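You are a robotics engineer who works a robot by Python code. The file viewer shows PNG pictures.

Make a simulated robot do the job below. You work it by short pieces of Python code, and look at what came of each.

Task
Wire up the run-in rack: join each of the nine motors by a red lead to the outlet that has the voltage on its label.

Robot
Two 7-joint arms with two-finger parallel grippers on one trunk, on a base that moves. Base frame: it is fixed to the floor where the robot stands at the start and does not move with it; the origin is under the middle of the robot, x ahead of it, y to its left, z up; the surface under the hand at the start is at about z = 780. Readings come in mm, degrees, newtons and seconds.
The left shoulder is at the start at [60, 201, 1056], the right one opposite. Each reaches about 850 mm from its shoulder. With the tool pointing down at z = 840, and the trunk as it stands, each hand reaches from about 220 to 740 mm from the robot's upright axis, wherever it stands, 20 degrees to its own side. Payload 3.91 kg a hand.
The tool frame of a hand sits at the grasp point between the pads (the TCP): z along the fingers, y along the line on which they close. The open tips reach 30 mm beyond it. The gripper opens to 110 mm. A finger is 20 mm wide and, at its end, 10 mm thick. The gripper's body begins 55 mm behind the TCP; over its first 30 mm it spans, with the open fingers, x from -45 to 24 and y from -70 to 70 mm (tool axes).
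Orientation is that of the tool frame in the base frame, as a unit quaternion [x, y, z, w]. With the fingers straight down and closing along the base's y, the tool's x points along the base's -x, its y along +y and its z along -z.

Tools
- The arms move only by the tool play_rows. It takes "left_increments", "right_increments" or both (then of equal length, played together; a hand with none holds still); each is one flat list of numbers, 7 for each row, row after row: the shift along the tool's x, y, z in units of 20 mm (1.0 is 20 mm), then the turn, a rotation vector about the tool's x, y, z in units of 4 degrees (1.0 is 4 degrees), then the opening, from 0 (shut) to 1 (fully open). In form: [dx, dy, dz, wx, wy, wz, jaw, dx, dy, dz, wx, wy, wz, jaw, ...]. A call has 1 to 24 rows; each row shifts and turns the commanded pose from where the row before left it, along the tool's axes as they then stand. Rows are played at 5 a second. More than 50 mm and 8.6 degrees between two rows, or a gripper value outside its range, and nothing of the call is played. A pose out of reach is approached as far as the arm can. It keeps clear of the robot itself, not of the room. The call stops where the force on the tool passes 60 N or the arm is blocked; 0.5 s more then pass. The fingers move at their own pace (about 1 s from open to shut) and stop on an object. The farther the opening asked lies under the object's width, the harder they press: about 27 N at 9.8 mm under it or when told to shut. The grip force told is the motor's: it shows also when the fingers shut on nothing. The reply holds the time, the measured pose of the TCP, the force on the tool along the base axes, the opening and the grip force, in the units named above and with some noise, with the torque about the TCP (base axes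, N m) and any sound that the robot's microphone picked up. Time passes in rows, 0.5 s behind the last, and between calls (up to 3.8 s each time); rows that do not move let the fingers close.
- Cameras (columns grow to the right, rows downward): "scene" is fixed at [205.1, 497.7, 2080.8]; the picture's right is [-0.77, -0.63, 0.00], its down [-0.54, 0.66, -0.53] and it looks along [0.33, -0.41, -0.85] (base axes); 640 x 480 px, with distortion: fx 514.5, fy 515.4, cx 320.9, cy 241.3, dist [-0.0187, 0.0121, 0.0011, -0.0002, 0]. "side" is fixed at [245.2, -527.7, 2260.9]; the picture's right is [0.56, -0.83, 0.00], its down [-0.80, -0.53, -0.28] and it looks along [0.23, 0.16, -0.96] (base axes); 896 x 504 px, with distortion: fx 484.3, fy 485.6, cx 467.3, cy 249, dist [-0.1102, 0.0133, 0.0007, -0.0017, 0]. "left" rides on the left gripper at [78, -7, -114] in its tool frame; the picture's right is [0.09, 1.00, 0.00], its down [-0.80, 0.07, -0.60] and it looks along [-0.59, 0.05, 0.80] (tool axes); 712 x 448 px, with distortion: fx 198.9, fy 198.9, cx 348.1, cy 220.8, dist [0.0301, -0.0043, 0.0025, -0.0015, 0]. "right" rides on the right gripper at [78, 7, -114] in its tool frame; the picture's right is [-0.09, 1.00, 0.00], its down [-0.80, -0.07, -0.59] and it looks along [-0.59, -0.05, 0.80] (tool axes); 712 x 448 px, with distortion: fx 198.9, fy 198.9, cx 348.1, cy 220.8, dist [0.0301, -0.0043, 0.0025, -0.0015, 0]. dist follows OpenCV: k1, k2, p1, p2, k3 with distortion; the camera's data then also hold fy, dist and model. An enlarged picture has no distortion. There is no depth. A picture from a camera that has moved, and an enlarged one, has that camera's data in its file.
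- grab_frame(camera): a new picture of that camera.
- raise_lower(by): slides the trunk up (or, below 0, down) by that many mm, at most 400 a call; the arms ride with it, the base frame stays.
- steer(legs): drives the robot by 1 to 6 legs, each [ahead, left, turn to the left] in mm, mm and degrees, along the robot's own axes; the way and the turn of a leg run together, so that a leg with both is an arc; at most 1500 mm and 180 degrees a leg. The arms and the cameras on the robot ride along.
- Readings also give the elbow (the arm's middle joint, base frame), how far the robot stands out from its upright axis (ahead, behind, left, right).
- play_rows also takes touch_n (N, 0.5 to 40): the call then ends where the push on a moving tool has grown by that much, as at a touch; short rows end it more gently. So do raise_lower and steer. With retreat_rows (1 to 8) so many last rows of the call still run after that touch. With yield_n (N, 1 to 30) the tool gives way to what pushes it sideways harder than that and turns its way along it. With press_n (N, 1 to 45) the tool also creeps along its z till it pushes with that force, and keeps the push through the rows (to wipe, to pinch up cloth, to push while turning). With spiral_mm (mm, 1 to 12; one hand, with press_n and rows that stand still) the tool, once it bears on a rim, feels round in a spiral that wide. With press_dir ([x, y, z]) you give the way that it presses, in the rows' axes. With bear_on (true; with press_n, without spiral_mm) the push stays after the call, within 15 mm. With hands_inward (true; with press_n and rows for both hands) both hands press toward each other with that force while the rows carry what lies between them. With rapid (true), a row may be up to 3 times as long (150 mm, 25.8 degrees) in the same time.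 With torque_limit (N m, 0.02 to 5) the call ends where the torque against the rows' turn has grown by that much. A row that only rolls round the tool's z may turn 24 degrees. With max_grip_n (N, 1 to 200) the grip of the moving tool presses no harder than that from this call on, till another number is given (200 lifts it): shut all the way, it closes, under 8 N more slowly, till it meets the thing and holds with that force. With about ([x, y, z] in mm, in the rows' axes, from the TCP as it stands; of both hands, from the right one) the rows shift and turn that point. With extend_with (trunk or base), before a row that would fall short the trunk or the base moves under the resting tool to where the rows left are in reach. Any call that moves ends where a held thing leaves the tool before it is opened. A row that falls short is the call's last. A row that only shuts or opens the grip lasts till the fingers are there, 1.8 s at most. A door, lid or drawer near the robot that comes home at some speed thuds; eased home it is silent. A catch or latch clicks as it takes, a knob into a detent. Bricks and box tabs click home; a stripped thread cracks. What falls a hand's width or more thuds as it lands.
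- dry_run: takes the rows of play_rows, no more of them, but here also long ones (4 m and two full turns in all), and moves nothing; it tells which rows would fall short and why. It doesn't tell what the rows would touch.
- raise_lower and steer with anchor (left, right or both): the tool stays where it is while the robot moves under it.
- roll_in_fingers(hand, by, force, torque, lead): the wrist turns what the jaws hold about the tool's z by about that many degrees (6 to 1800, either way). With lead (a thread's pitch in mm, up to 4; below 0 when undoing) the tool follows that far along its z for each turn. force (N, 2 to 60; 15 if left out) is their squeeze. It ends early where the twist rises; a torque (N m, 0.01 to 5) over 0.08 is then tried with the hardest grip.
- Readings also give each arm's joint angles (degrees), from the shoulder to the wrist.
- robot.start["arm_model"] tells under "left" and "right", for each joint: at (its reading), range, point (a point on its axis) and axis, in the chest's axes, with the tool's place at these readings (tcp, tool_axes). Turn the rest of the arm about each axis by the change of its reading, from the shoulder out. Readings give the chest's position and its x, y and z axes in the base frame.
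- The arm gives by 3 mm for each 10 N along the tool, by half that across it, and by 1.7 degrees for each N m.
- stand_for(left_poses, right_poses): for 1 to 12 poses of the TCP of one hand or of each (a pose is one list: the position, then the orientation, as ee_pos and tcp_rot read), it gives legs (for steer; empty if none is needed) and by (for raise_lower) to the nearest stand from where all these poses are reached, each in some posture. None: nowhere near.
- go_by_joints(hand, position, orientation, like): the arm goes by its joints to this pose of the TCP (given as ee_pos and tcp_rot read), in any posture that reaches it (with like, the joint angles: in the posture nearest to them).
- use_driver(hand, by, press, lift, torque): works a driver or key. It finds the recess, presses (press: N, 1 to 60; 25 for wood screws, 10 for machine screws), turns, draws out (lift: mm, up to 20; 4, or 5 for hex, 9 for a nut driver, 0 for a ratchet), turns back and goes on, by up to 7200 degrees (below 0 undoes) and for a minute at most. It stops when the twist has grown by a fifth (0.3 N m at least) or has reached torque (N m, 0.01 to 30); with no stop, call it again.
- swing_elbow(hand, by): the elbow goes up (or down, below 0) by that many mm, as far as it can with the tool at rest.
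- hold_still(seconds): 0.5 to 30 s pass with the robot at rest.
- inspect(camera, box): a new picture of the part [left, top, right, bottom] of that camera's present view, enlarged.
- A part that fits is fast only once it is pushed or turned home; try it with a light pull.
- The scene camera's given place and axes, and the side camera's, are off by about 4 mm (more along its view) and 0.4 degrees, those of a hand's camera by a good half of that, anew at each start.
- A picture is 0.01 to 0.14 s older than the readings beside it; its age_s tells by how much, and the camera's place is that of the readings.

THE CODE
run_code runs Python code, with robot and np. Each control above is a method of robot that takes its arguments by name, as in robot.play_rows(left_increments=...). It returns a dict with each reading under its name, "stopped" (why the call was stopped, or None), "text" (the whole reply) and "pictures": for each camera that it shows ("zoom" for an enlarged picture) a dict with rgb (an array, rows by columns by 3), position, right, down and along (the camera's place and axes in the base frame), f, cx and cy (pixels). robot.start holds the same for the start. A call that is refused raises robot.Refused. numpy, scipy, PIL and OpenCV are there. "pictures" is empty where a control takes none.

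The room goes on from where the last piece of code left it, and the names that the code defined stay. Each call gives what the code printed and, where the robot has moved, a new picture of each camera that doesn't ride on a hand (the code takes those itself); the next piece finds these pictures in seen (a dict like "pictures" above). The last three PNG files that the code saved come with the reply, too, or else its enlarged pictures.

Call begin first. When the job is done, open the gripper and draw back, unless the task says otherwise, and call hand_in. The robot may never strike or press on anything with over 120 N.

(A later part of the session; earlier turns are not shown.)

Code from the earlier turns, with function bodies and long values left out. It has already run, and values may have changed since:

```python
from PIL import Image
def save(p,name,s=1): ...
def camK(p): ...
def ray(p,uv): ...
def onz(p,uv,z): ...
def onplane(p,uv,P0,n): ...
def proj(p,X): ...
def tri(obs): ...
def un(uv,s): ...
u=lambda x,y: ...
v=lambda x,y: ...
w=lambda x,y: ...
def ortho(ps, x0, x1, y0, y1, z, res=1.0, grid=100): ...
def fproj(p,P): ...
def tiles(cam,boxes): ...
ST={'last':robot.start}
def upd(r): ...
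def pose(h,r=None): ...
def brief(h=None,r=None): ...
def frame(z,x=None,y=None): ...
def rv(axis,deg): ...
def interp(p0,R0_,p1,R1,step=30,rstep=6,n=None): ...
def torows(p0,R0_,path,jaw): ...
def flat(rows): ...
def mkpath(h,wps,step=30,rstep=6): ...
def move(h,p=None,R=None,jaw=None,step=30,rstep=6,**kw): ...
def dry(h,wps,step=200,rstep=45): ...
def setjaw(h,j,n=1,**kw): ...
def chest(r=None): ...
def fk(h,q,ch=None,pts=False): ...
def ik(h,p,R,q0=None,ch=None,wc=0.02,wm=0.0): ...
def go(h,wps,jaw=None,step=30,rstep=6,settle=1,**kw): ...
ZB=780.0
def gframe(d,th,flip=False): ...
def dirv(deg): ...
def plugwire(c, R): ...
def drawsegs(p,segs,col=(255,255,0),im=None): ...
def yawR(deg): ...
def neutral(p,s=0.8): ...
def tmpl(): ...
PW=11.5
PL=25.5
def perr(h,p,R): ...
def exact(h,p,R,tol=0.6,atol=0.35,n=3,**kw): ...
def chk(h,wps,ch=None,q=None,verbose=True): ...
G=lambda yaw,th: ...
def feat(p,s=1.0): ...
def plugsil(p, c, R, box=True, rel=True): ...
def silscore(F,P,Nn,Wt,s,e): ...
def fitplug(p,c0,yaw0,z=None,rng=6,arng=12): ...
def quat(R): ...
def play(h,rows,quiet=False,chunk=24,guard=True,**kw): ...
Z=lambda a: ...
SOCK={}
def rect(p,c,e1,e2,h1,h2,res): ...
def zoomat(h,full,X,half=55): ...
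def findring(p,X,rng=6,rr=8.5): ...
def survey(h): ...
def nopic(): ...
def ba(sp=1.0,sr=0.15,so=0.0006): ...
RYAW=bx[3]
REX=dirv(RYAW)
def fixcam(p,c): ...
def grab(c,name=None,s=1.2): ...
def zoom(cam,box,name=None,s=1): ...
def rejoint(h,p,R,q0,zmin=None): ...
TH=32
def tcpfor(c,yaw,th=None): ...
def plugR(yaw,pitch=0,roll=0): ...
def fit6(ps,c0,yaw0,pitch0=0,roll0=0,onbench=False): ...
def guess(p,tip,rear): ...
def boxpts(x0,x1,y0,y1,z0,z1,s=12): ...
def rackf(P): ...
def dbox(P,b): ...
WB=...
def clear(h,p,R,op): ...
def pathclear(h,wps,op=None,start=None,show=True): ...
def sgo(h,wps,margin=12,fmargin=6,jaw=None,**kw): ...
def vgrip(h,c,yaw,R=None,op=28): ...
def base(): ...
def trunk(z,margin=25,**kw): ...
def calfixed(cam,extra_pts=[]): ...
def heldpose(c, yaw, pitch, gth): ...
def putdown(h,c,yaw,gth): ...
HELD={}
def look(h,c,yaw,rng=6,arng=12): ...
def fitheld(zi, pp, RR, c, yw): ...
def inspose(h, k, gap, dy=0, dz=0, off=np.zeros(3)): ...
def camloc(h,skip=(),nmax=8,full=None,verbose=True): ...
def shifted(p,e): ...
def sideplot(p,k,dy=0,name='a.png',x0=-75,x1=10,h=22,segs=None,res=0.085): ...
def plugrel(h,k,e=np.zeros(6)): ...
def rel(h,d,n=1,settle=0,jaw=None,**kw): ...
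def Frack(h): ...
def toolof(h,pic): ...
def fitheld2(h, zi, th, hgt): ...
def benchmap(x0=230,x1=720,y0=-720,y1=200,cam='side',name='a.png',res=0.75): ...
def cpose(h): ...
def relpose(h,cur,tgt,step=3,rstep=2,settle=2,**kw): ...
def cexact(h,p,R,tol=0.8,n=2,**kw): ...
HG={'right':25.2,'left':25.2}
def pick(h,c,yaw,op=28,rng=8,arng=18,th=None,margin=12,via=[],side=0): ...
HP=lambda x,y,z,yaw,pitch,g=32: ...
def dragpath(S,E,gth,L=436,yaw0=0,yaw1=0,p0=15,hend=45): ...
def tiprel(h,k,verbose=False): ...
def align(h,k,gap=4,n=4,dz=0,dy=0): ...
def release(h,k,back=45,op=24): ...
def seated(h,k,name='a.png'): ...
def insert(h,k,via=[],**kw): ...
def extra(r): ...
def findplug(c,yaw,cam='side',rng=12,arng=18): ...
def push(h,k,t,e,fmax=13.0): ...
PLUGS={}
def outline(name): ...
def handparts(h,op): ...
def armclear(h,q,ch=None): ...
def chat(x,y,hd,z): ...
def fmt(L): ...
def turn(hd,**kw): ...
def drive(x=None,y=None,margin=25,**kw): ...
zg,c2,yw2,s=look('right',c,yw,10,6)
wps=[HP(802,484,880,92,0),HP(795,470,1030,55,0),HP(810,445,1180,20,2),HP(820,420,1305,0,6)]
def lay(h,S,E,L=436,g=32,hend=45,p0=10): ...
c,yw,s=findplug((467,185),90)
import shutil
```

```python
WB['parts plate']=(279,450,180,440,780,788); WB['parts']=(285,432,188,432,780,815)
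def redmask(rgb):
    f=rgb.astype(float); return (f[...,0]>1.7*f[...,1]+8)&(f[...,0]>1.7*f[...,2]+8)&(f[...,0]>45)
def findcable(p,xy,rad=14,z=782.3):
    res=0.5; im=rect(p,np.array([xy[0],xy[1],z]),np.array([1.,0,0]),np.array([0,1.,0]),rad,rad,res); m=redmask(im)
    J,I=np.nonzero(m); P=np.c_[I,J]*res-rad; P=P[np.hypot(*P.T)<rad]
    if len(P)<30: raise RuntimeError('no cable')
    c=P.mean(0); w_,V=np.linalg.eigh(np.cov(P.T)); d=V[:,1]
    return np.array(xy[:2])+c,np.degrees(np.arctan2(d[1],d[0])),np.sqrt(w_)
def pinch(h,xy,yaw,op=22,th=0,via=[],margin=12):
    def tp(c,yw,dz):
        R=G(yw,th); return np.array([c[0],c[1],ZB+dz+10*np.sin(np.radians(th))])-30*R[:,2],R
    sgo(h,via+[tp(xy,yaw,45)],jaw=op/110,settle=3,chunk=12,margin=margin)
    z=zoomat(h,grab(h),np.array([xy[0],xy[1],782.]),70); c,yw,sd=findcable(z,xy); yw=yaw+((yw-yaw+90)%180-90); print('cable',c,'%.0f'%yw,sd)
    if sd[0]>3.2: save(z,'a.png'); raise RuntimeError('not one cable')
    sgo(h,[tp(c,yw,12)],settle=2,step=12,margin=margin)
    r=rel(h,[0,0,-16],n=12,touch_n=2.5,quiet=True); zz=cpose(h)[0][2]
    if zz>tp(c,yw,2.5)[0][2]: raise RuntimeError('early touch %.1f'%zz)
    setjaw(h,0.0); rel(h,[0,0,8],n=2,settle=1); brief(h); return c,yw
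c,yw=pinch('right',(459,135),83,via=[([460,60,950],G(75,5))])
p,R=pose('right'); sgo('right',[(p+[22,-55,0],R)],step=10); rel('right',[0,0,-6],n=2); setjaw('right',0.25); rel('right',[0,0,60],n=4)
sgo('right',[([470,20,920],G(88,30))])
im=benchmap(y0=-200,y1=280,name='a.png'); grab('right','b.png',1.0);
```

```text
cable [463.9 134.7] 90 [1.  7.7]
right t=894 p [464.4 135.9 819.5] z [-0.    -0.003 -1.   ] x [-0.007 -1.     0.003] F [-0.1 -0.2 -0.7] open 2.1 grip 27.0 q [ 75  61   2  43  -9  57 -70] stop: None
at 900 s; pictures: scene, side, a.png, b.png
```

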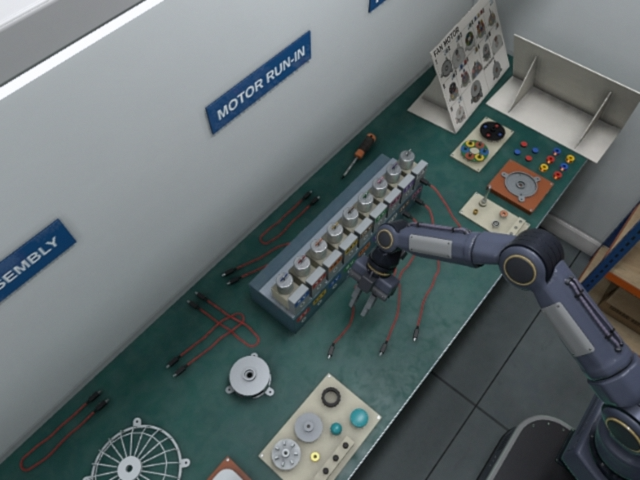

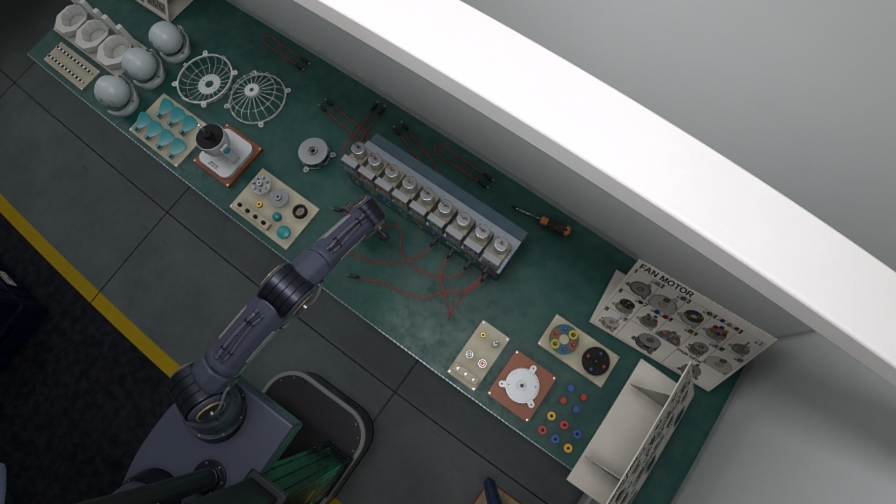

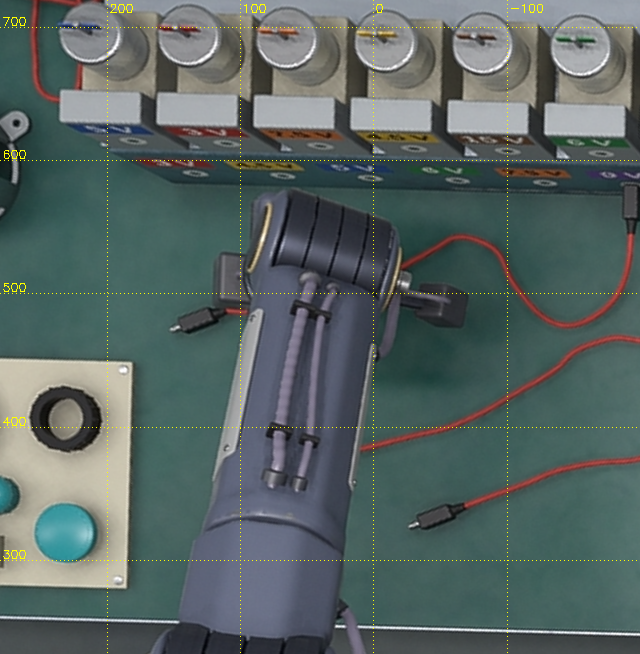

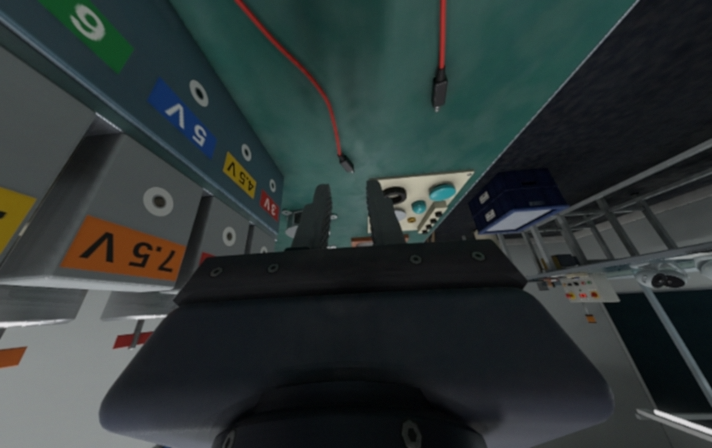

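```python
def pick(h,c,yaw,op=28,rng=8,arng=18,th=None,margin=12,via=[],side=0,yoff=0,name='a.png'):
    th=TH if th is None else th
    c=np.array([c[0],c[1],ZB+PW/2])
    sgo(h,via+[tcpfor(c+[0,0,40],yaw+yoff,th)],jaw=op/110,settle=3,margin=margin,chunk=12)
    zg,c,yw,s=look(h,c,yaw,rng,arng); print('plug',c,'%.1f %.2f'%(yw,s))
    im=drawsegs(zg,plugwire(c,yawR(yw)))
    if s<0.52: save(im,'a.png'); raise RuntimeError('poor fit')
    sgo(h,[tcpfor(c+[0,0,18],yw+yoff,th)],settle=3,step=10,rstep=3,margin=margin)
    zg2,c2,yw2,s2=look(h,c,yw,2,0)
    if s2>0.52:
        if np.linalg.norm(c2-c)>4: print('again',c2,'%.1f %.2f'%(yw2,s2))
        c,yw,im=(c+c2)/2 if np.linalg.norm(c2-c)<4 else c2,yw2,drawsegs(zg2,plugwire(c2,yawR(yw2)))
    p,R=tcpfor(c-dirv(yw+yoff)*1.5+dirv(yw+90)*side,yw+yoff,th)
    L=pathclear(h,[(p,R)],op,show=False); assert all(d>(margin-4 if nm!='finger' else 3) for d,nm,k,i in L if not(nm=='finger' and k=='bench')),L[:3]
    cur=cexact(h,p+[0,0,14],R,tol=0.9,touch_n=5)
    r=relpose(h,cur,(p+[0,0,3],R),step=3,settle=0,touch_n=3)
    if not r['stopped']: r=rel(h,[0,0,-7],n=10,touch_n=2.5,quiet=True)
    upd(robot.hold_still(seconds=0.5)); z1_=cpose(h)[0][2]; print('touch' if r['stopped'] else 'no touch','tcp z %.1f'%z1_)
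    if z1_>p[2]+2.0: save(im,'a.png'); grab(h,'b.png'); raise RuntimeError('early touch')
    setjaw(h,0.0); op_=ST['last'][h+'_opening']
    rel(h,[0,0,20],n=4,settle=1)
    ct,Rt,s,x,im2=fitheld2(h,zoom(h,[295,140,405,240]),th,HG[h]-0.8)
    ct=ct+G(0,th).T@np.array([0,0,-0.8]); HELD[h]=(ct,Rt); print('opening',op_,'held',ct,'fit %.2f'%s,x,'q',np.round(ST['last'][h+'_joint angles']))
    save(np.concatenate([im[60:400,180:530],im2[60:400,180:530]],1),name)
    if not (9.8<op_<11.8 and s>0.5 and -2.5<x[0]<6.5): raise RuntimeError('odd grip')
    return c,yw
def seated(h,k,name='b.png'):
    full=grab(h); e,n=camloc(h,nmax=6,full=full,verbose=False); c0=SOCK[k]-REX*(PL/2)
    z=shifted(zoomat(h,full,c0,50),e)
    im=drawsegs(z,plugwire(c0,yawR(RYAW))); im=(255*(im/255.)**0.7).astype(np.uint8)
    if name: save(im[::-1,::-1][:380,140:570],name)
c,yw,s=findplug((479,130),110)
drive(x=-285)
c,yw=pick('right',c,yw,rng=4,arng=6,yoff=-12)
sgo('right',[HP(470,115,870,90,0),HP(440,20,950,65,0)],step=16,rstep=4)
drive(y=-250)
wps=[HP(410,-200,980,25,0),HP(400,-300,965,0,0),HP(450,-330,925,0,0)]
chk('right',wps); sgo('right',wps,step=16,rstep=4,chunk=12); brief('right')
zoom('scene',[320,160,500,380],'c.png',1.0);
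```

```text
side sees [480.  130.7 785.8] 109.7 0.63
base [-288.9, -90.8, 90.0] 
plug [480.8 130.4 785.8] 111.0 0.65
touch tcp z 811.6
opening 11.2 held [-0.9 -0.1 30.2] fit 0.57 [ 1.8 -0.1] q [  95.   63.   24.   45.   11.   59. -105.]
base [-284.4, -252.2, 89.9] 
margin 21 at 0/7 [108.  23.  12.  94.  47.  36. -98.] end [ 91.  29. -25.  96.  83.  26. -87.]
right t=926 p [ 433.  -330.8  949.5] z [ 0.529  0.001 -0.849] x [-0.849 -0.004 -0.529] F [-0.2  0.  -0.5] open 11.1 grip 27.1 q [110  27   0  96  70  17 -81] stop: None
at 926 s; pictures: scene, side, a.png, c.png
```

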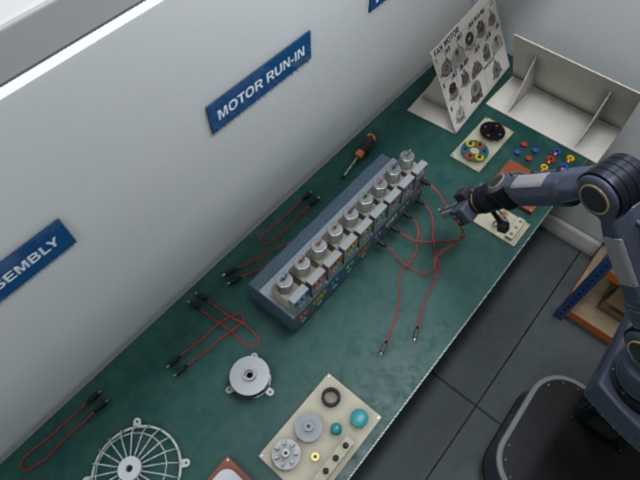

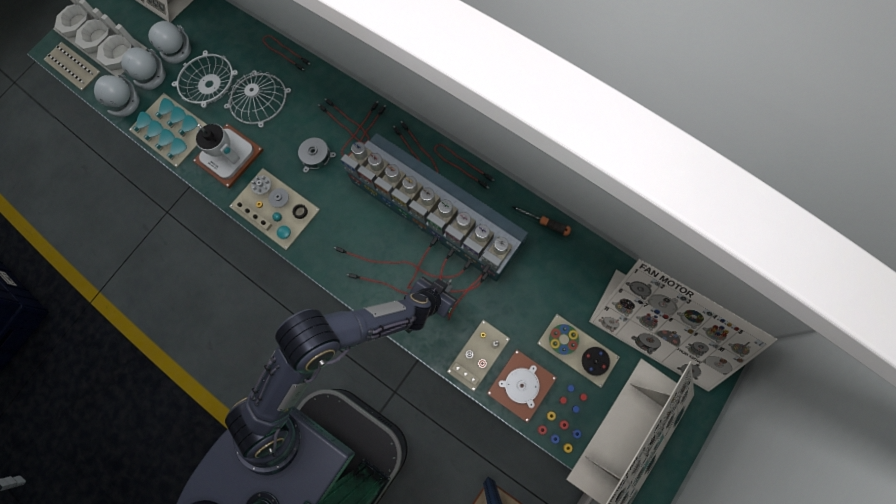

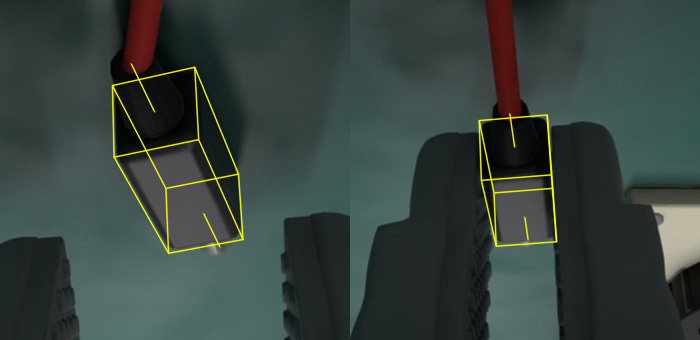

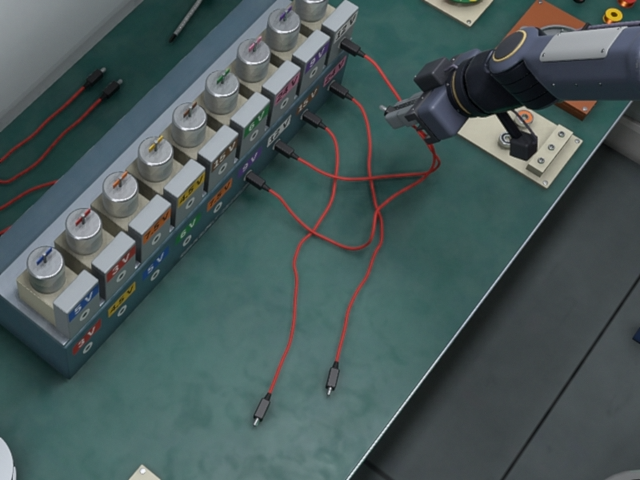

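```python
insert('right','M7')
sgo('right',[([470,-300,1030],G(0,20)),([400,-180,1020],G(50,20))],chunk=12)
c,yw,s=findplug((333,-48),110)
drive(x=-330,y=-190)
c,yw=pick('right',c,yw,rng=4,arng=6,via=[([350,-100,950],G(100,30))])
zoom('scene',[320,160,500,380],'c.png',1.0);
```

```text
tip [-7.4  0.2  1.8] ang [-0.   0.4] rings 6
  tip [-4.2  0.6 -0.1] ang [-0. -0.] rings 6
  push 0.7:-0,-0,-0 2.1:-3,-0,0 5.2:-4,0,-0 4.7:-5,1,0 4.6:-8,1,-1 6.4:-8,-0,-0 6.3:-11,1,-1 SNAP 9.2:-8,-0,-1 9.6:-9,0,-1 9.7:-11,0,-0 10.3:-15,-1,-1
  pull test [ 2.2  0.6 -1.7]
  side sees [321.8 -60.2 785.8] 128.9 0.29
base [-333.3, -185.9, 89.8] 
plug [332.7 -70.1 785.8] 122.6 0.38
Traceback (most recent call last):
  File "code83", line 5, in <module>
    c,yw=pick('right',c,yw,rng=4,arng=6,via=[([350,-100,950],G(100,30))])
         ~~~~^^^^^^^^^^^^^^^^^^^^^^^^^^^^^^^^^^^^^^^^^^^^^^^^^^^^^^^^^^^^
  File "code82", line 7, in pick
    if s<0.52: save(im,'a.png'); raise RuntimeError('poor fit')
                                 ^^^^^^^^^^^^^^^^^^^^^^^^^^^^^^
RuntimeError: poor fit
at 959 s; pictures: scene, side, b.png, a.png
```

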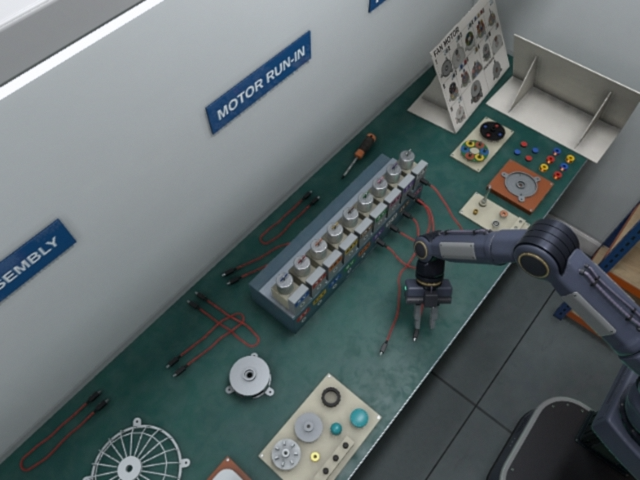

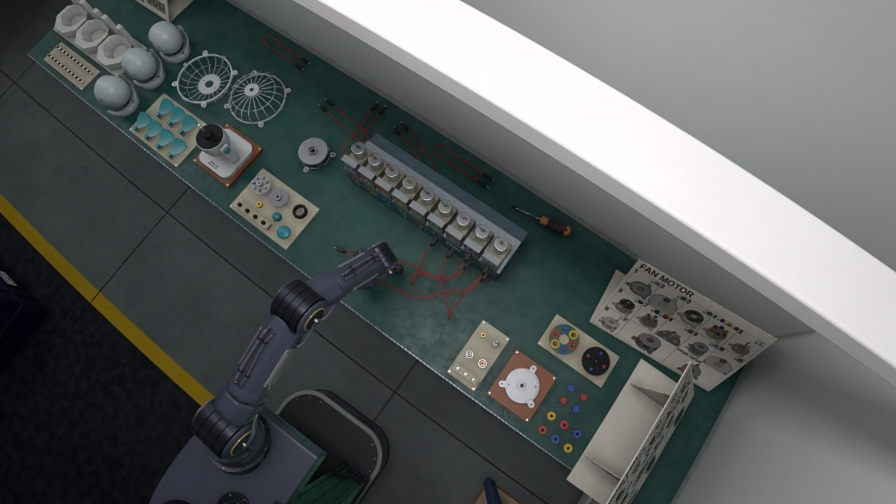

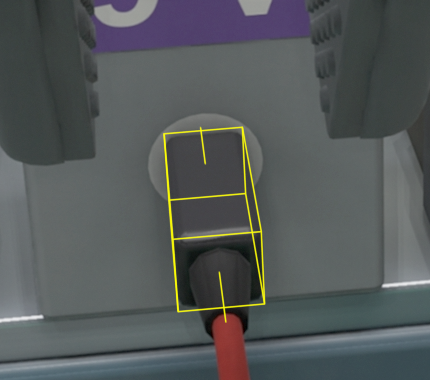

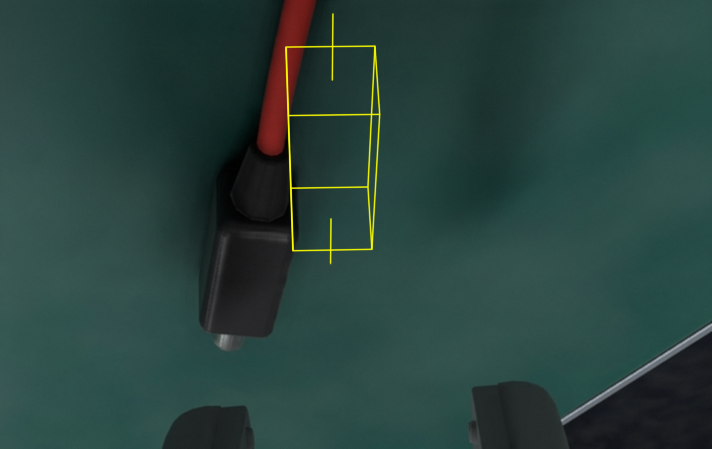

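```python
c,yw=pick('right',(333,-48),110,rng=8,arng=12)
wps=[HP(338,-65,865,100,0),HP(345,-140,930,60,0),HP(360,-235,960,15,0),HP(400,-262,955,0,0),HP(470,-266,925,0,0)]
chk('right',wps); sgo('right',wps,step=16,rstep=4,chunk=12); brief('right')
zoom('scene',[340,160,500,340],'c.png',1.0); grab('right','b.png',1.0);
```

```text
plug [332.6 -47.1 785.8] 110.7 0.65
touch tcp z 810.8
opening 10.7 held [ 0.1 -0.1 29.7] fit 0.60 [ 0.6 -0.1] q [  95.   50.    2.   72.   34.   58. -139.]
margin 31 at 2/12 [  98.   35.   -4.   87.   49.   54. -132.] end [ 82.  39. -39.  81.  78.  34. -70.]
right t=977 p [ 457.4 -265.9  950.9] z [ 0.531 -0.009 -0.848] x [-0.848  0.002 -0.531] F [0.3 0.1 0.7] open 10.7 grip 27.4 q [ 96  35 -17  80  60  24 -62] stop: None
at 977 s; pictures: scene, side, a.png, c.png, b.png
```

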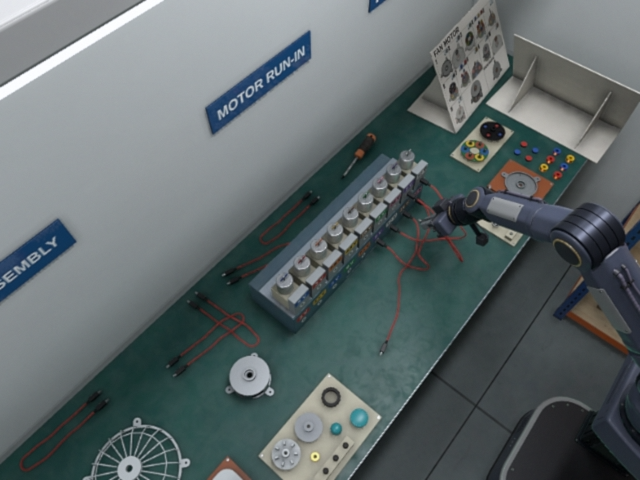

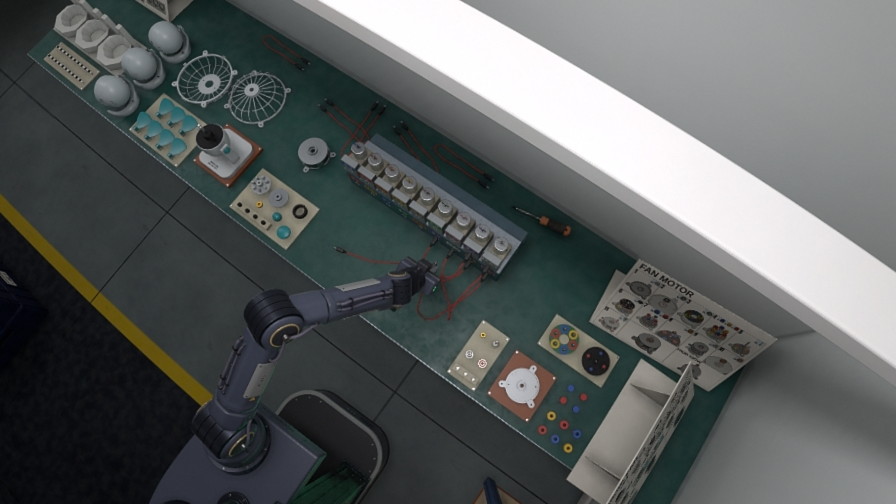

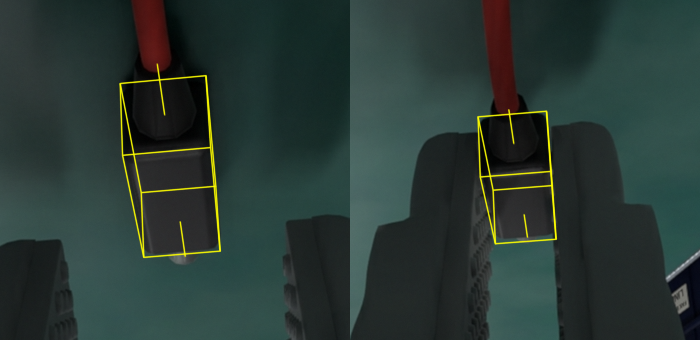

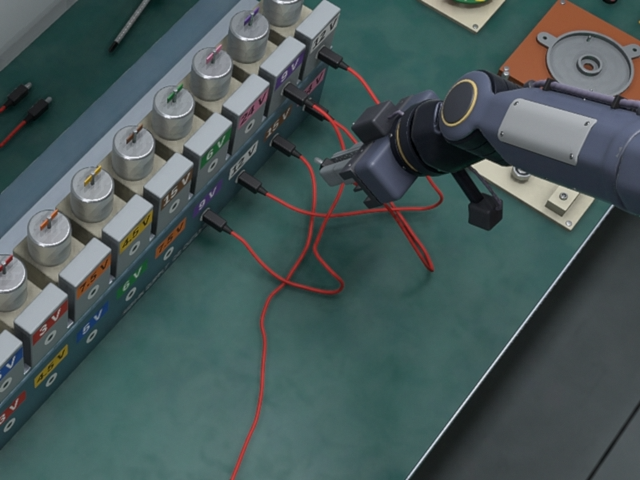

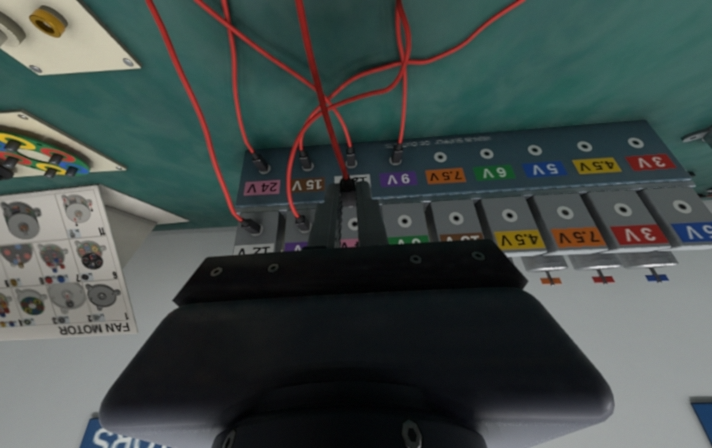

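```python
insert('right','M6')
sgo('right',[([470,-250,1040],G(0,20)),([480,-80,1100],G(40,20))],chunk=12)
drive(y=270); drive(x=-20); brief('right')
c,yw,s=PLUGS['C1']
c,yw=pick('right',c,yw,rng=6,arng=6,via=[([770,400,960],G(75,28))])
wps=[HP(790,470,830,82,0),HP(800,560,860,82,0),HP(800,630,890,80,0)]
chk('right',wps); sgo('right',wps,step=10,chunk=12); brief('right')
zoom('scene',[110,270,290,420],'c.png',1.1);
```

```text
tip [-11.4  -1.    0.5] ang [0.2 0.1] rings 6
  tip [-3.6  1.1  0.1] ang [0.1 0. ] rings 6
  tip [-3.1 -0.6  0.1] ang [-0.2 -0.2] rings 6
  tip [-5.  -0.2  0.6] ang [-0.2 -0.2] rings 6
  push 1.8:-1,-1,-2 2.4:-2,0,-3 4.1:-5,-1,-3 5.4:-4,-0,-1 6.7:-9,1,-1 6.9:-9,1,-3 9.7:-9,-0,-2 SNAP 11.3:-7,0,-2 10.9:-10,1,-1 10.6:-12,1,-2 10.7:-18,0,-1
  pull test [ 2.5  0.2 -1.8]
base [-334.6, 261.5, 89.7] 
base [-18.4, 260.7, 90.2] 
right t=1010 p [ 795.3  372.6 1100.2] z [ 0.262  0.219 -0.94 ] x [-0.718 -0.606 -0.341] F [0.2 0.2 0.1] open 23.9 grip 0.1 q [ 76  29 -25  55  30  64 -52] stop: None
plug [782.6 410.7 785.8] 82.6 0.60
touch tcp z 811.8
opening 10.9 held [-0.9 -0.1 30.3] fit 0.59 [ 1.8 -0.1] q [  93.   61.   -3.   46.   42.   59. -110.]
margin 32 at 5/6 [ 69.  59. -12.  34.  39.  58. -80.] end [ 69.  59. -12.  34.  39.  58. -80.]
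right t=1033 p [797.  614.3 913.8] z [ 0.097  0.523 -0.847] x [-0.155 -0.832 -0.532] F [ 0.5 -0.1 -0.4] open 10.9 grip 26.3 q [ 70  60  -8  34  36  57 -79] stop: None
at 1033 s; pictures: scene, side, b.png, a.png, c.png
```

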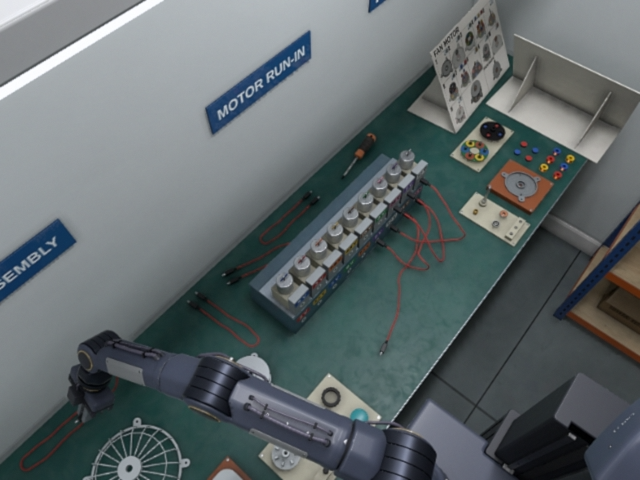

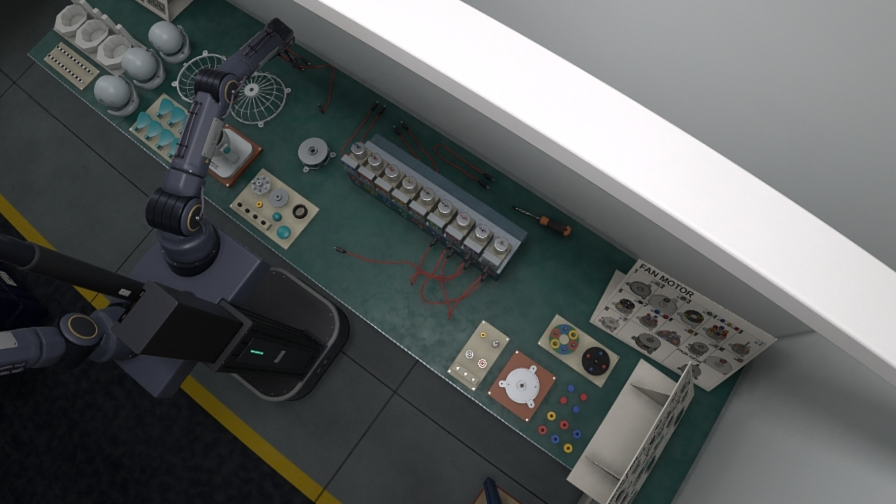

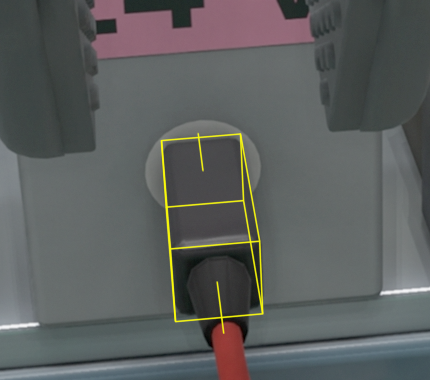

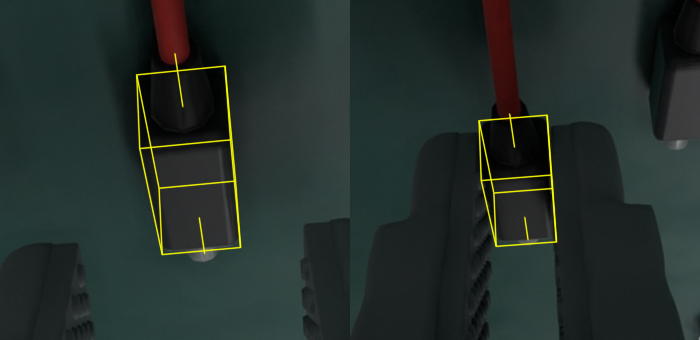

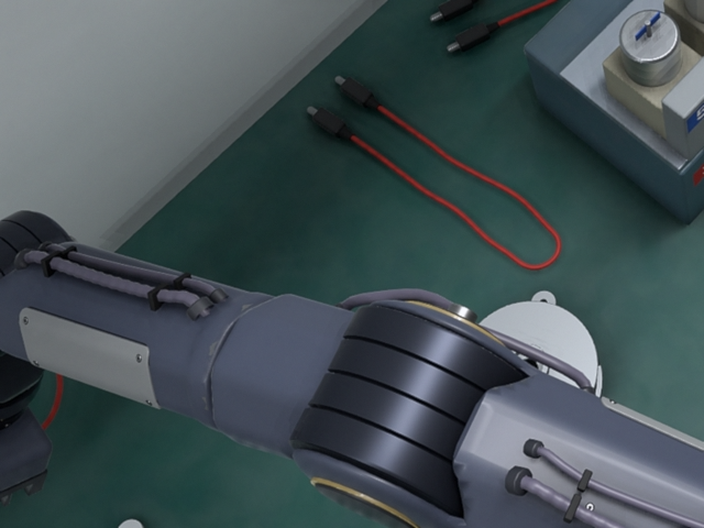

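```python
wps=[HP(795,560,1010,58,0),HP(790,470,1170,22,2),HP(790,420,1305,0,6)]
chk('right',wps); sgo('right',wps,step=16,rstep=4,chunk=10)
drive(x=-305); sgo('right',[HP(525,380,1300,0,8)])
drive(y=10)
lay('right',(528,325),(512,-138))
insert('right','O4')
sgo('right',[([480,-130,980],G(0,20)),([440,-280,1100],G(0,10))],chunk=12)
benchmap(y0=-450,y1=330,name='a.png');
```

```text
margin 45 at 0/10 [ 69.  50. -10.  47.  37.  51. -76.] end [ 41.  12. -45.  51.  -0.  63.  10.]
base [-298.6, 264.9, 90.3] 
base [-298.4, 6.3, 90.1] 
margin 31 at 14/15 [ 98.  54. -27.  68.  85.  33. -80.] end [ 98.  54. -27.  68.  85.  33. -80.]
right t=1071 p [ 496.7 -140.2  851.4] z [ 0.532 -0.005 -0.847] x [-0.847 -0.006 -0.532] F [-0.4 -0.6 -0.5] open 10.9 grip 26.5 q [110  51  -4  68  64  22 -74] stop: None
  tip [-10.7  -0.3   0.6] ang [-0.1 -0. ] rings 5
  tip [-3.1  0.3  0.7] ang [-0.1 -0. ] rings 5
  tip [-4.5 -0.4 -0.7] ang [-0.1 -0.2] rings 5
  tip [-3.5  0.  -0. ] ang [-0.   0.2] rings 5
  push 1.2:-0,0,-0 3.2:-2,1,-0 3.2:-3,-0,-1 5.1:-5,1,0 3.6:-5,1,-2 6.0:-7,2,0 5.7:-10,1,1 SNAP 9.9:-7,2,-1 9.3:-8,1,-1 9.1:-12,2,-1 10.3:-16,2,-0
  pull test [ 2.7 -1.5 -4.2]
at 1097 s; pictures: scene, side, c.png, b.png, a.png
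```

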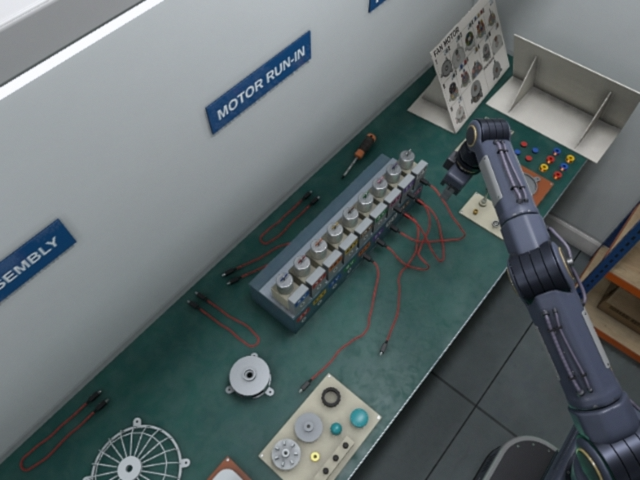

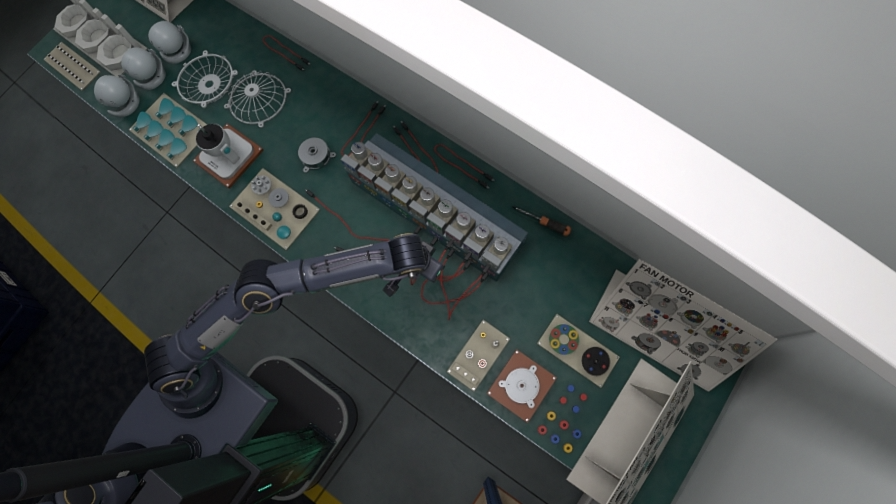

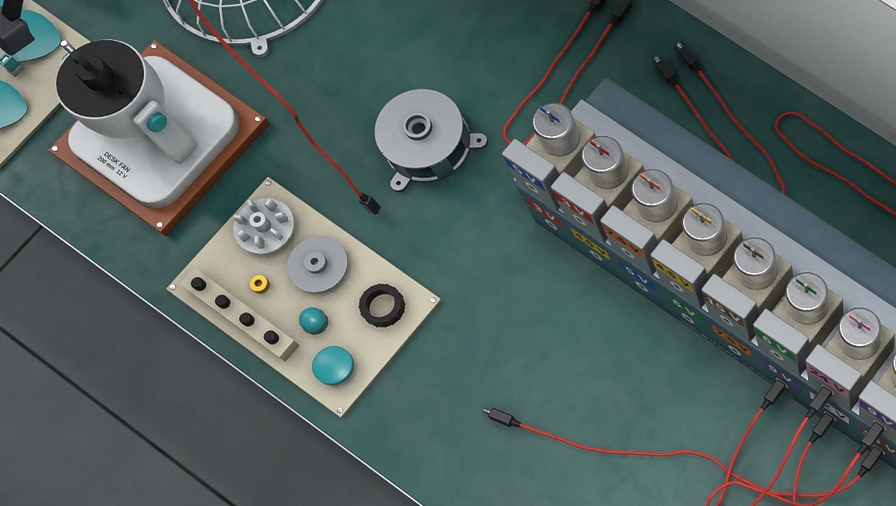

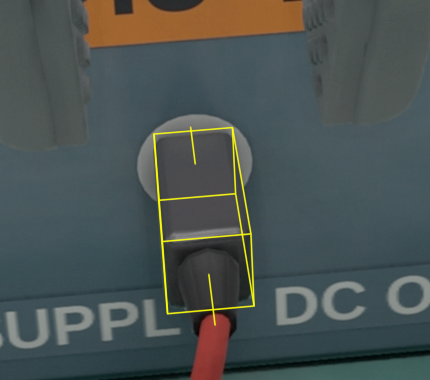

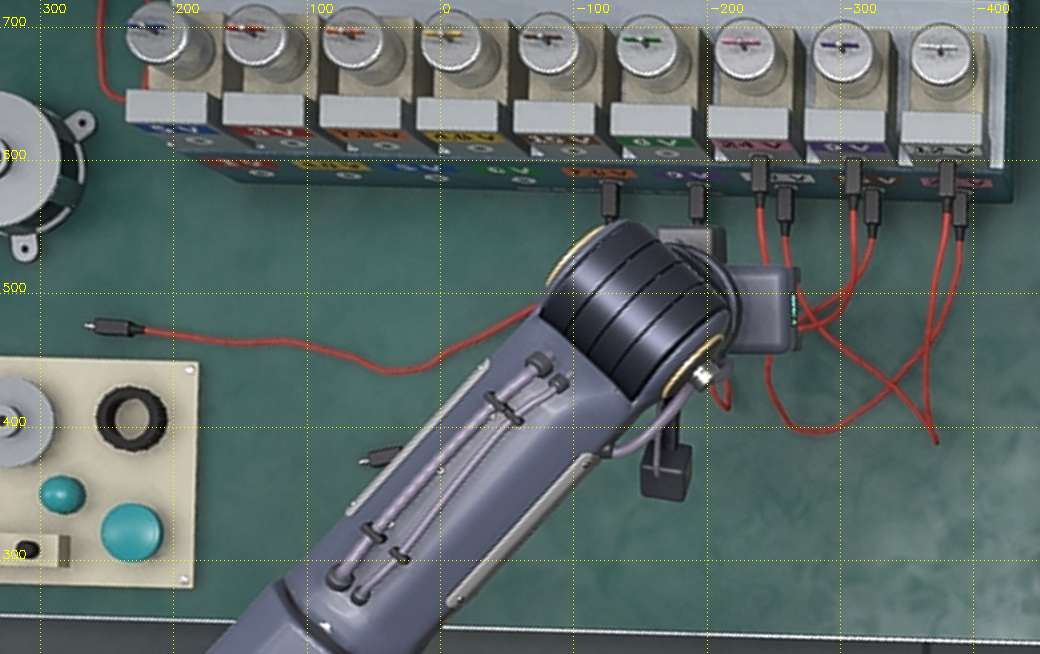

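```python
c,yw,s=findplug((378,40),100,'scene')
sgo('right',[([400,-60,1020],G(50,20))],chunk=12)
drive(x=-330,y=-70)
c,yw=pick('right',c,yw,rng=4,arng=6,via=[([390,0,950],G(95,30))])
wps=[HP(378,20,865,95,0),HP(370,-50,930,55,0),HP(370,-120,955,12,0),HP(410,-138,950,0,0),HP(470,-138,925,0,0)]
chk('right',wps); sgo('right',wps,step=16,rstep=4,chunk=12); brief('right')
insert('right','M4')
sgo('right',[([480,-130,1040],G(0,20)),([470,20,1050],G(40,20))],chunk=12)
zoom('scene',[320,160,500,360],'c.png',1.1);
```

```text
scene sees [377.5  37.4 785.8] 100.9 0.58
base [-333.3, -74.0, 90.1] 
plug [377.4  38.4 785.8] 101.3 0.63
touch tcp z 811.6
opening 11.1 held [-0.5 -0.  30. ] fit 0.55 [ 1.3 -0. ] q [  98.   54.    0.   64.   38.   61. -134.]
margin 31 at 0/11 [  98.   49.   -2.   68.   41.   61. -133.] end [ 81.  39. -39.  82.  78.  33. -70.]
right t=1121 p [ 455.8 -137.5  951.4] z [ 0.529  0.001 -0.849] x [-0.849 -0.01  -0.529] F [-1.  -1.2  0. ] open 11.1 grip 27.0 q [ 95  34 -17  81  59  24 -62] stop: None
  tip [-9.2 -0.2  0.5] ang [-0.2 -0.1] rings 6
  tip [-3.6 -0.   0.2] ang [-0.2  0.1] rings 6
  push 0.4:-1,-1,-1 1.4:-2,-1,1 3.2:-4,1,1 4.5:-6,-0,1 5.2:-9,0,0 5.5:-8,1,-1 8.7:-8,-0,-2 SNAP 8.8:-8,-0,-1 9.9:-9,-1,-1 10.2:-13,-0,0 10.2:-16,0,0
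  pull test [ 1.9 -1.2  0.1]
at 1146 s; pictures: scene, side, a.png, b.png, c.png
```

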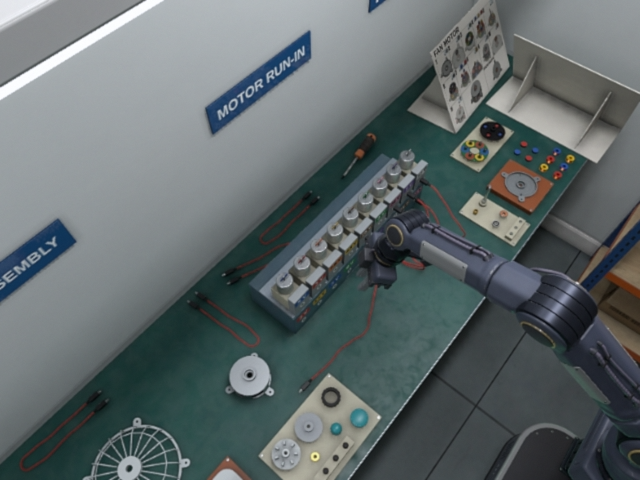

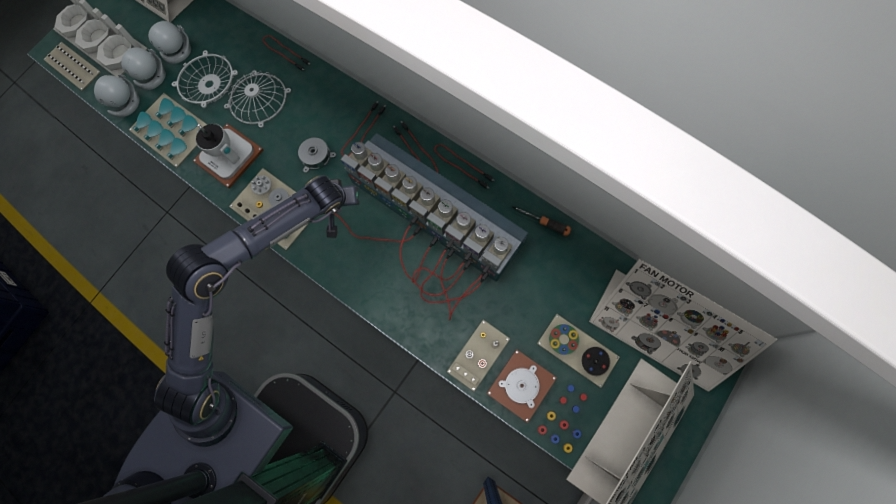

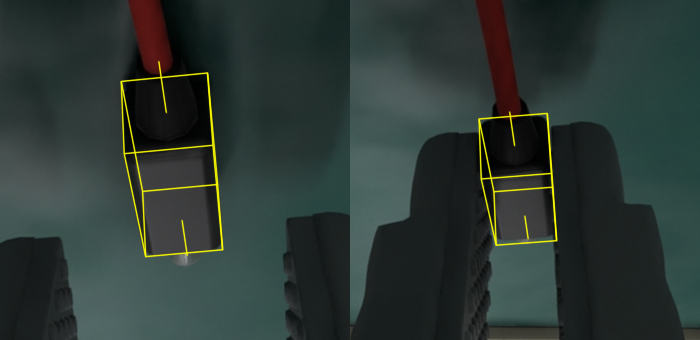

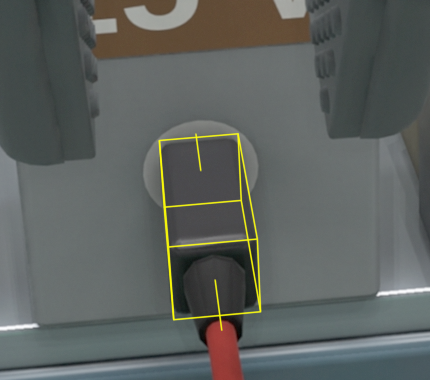

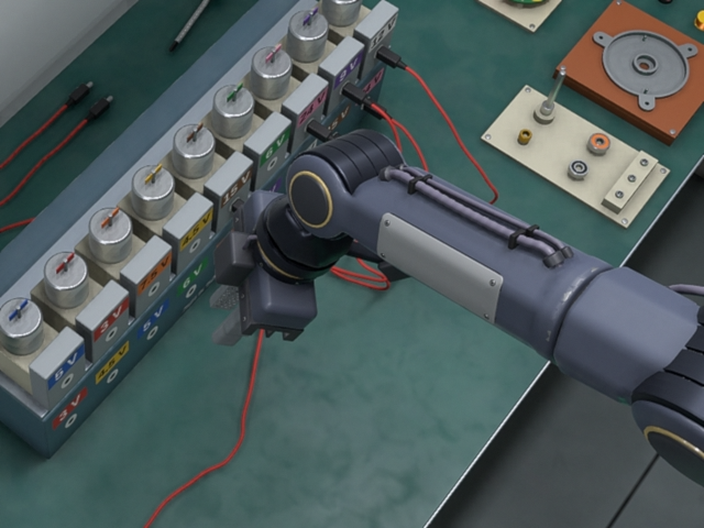

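```python
c,yw,s=findplug((475,243),86,'scene')
drive(x=-300,y=40)
c,yw=pick('right',c,yw,op=23,rng=4,arng=6,via=[([478,190,950],G(84,30))])
sgo('right',[HP(470,215,850,88,0),HP(420,140,860,100,0),HP(330,105,850,115,0),HP(305,95,815,120,0)],step=14,rstep=4,chunk=12)
putdown('right',(303,95),120,32)
sgo('right',[([400,100,1000],G(60,25)),([480,150,1080],G(10,30))],chunk=12)
drive(y=200); drive(x=-60)
benchmap(y0=-450,y1=330,x1=900,name='b.png',res=0.9,cam='scene')
c,yw,s=findplug(PLUGS['D1'][0],4,'scene')
c,yw=pick('right',c,yw,rng=4,arng=6,via=[([790,264,960],G(4,32))])
```

```text
scene sees [473.7 242.  785.8] 86.0 0.63
base [-298.9, 42.1, 89.9] 
plug [474.6 243.2 785.8] 86.1 0.64
Traceback (most recent call last):
  File "code88", line 3, in <module>
    c,yw=pick('right',c,yw,op=23,rng=4,arng=6,via=[([478,190,950],G(84,30))])
         ~~~~^^^^^^^^^^^^^^^^^^^^^^^^^^^^^^^^^^^^^^^^^^^^^^^^^^^^^^^^^^^^^^^^
  File "code82", line 14, in pick
    L=pathclear(h,[(p,R)],op,show=False); assert all(d>(margin-4 if nm!='finger' else 3) for d,nm,k,i in L if not(nm=='finger' and k=='bench')),L[:3]
                                                 ~~~^^^^^^^^^^^^^^^^^^^^^^^^^^^^^^^^^^^^^^^^^^^^^^^^^^^^^^^^^^^^^^^^^^^^^^^^^^^^^^^^^^^^^^^^^^^
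AssertionError: [(np.float64(0.9508073576680545), 'finger', 'bench', 0), (np.float64(1.9904798315617995), 'finger', 'parts plate', 0), (np.float64(13.804714895485859), 'finger', 'parts', 0)]
at 1160 s; pictures: scene, side, 1613_zoom.png, 1619_zoom.png, 1623_zoom.png
```

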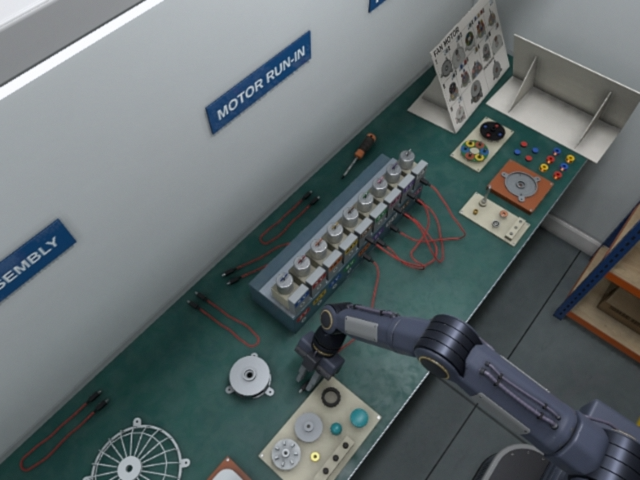

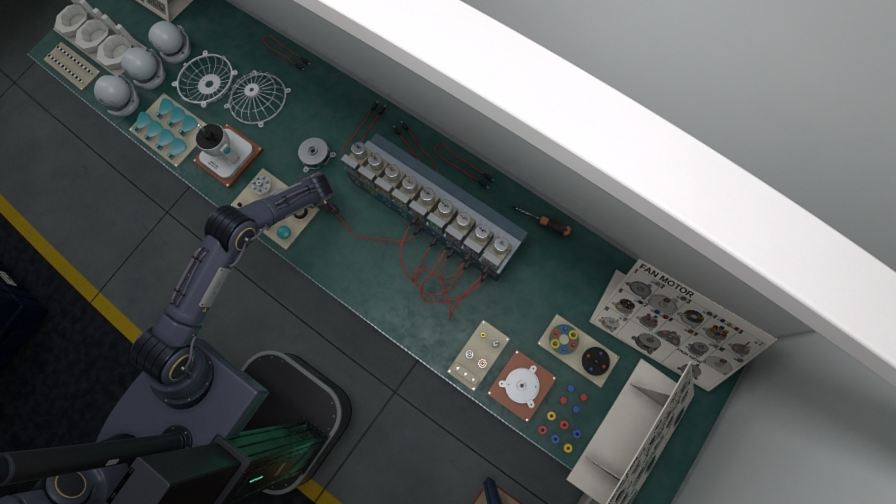

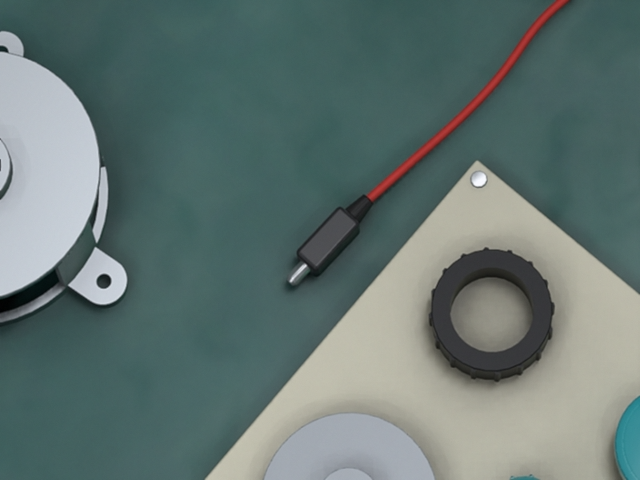

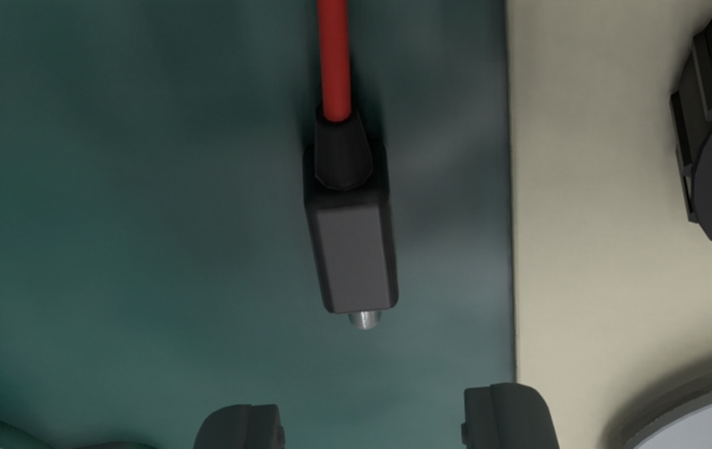

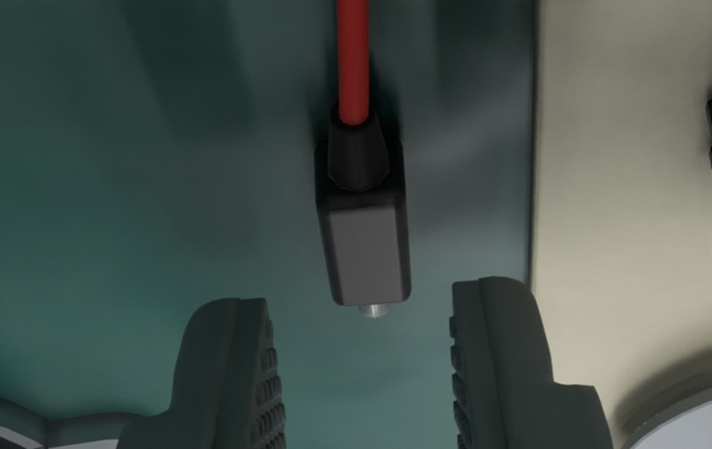

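```python
setjaw('right',28/110)
c,yw=pick('right',(474.6,243.2),86.1,op=20.5,rng=2,arng=0,side=-1.5)
sgo('right',[HP(470,215,850,88,0),HP(420,140,860,100,0),HP(330,105,850,115,0),HP(305,95,815,120,0)],step=14,rstep=4,chunk=12)
putdown('right',(303,95),120,32)
sgo('right',[([400,100,1000],G(60,25)),([480,150,1080],G(10,30))],chunk=12)
drive(y=200); drive(x=-60)
c,yw,s=findplug(PLUGS['D1'][0],4,'side')
c,yw=pick('right',c,yw,rng=4,arng=6,via=[([790,264,960],G(4,32))])
benchmap(y0=-450,y1=330,x1=900,name='b.png',res=0.9,cam='scene');
```

```text
plug [475.5 246.1 785.8] 86.5 0.64
touch tcp z 810.9
opening 11.1 held [ 1.7 -0.1 28.7] fit 0.57 [-1.2 -0.1] q [  87.   58.   -3.   53.   44.   54. -112.]
base [-296.0, 200.1, 90.0] 
base [-60.5, 199.4, 90.0] 
  side sees [857.7 264.5 785.8] 5.9 0.63
plug [857.9 264.5 785.8] 5.2 0.59
touch tcp z 810.4
opening 11.0 held [ 1.3  0.  28.9] fit 0.56 [-0.8  0. ] q [ 85.  63. -18.  43.  37.  26. -28.]
at 1217 s; pictures: scene, side, a.png, b.png
```

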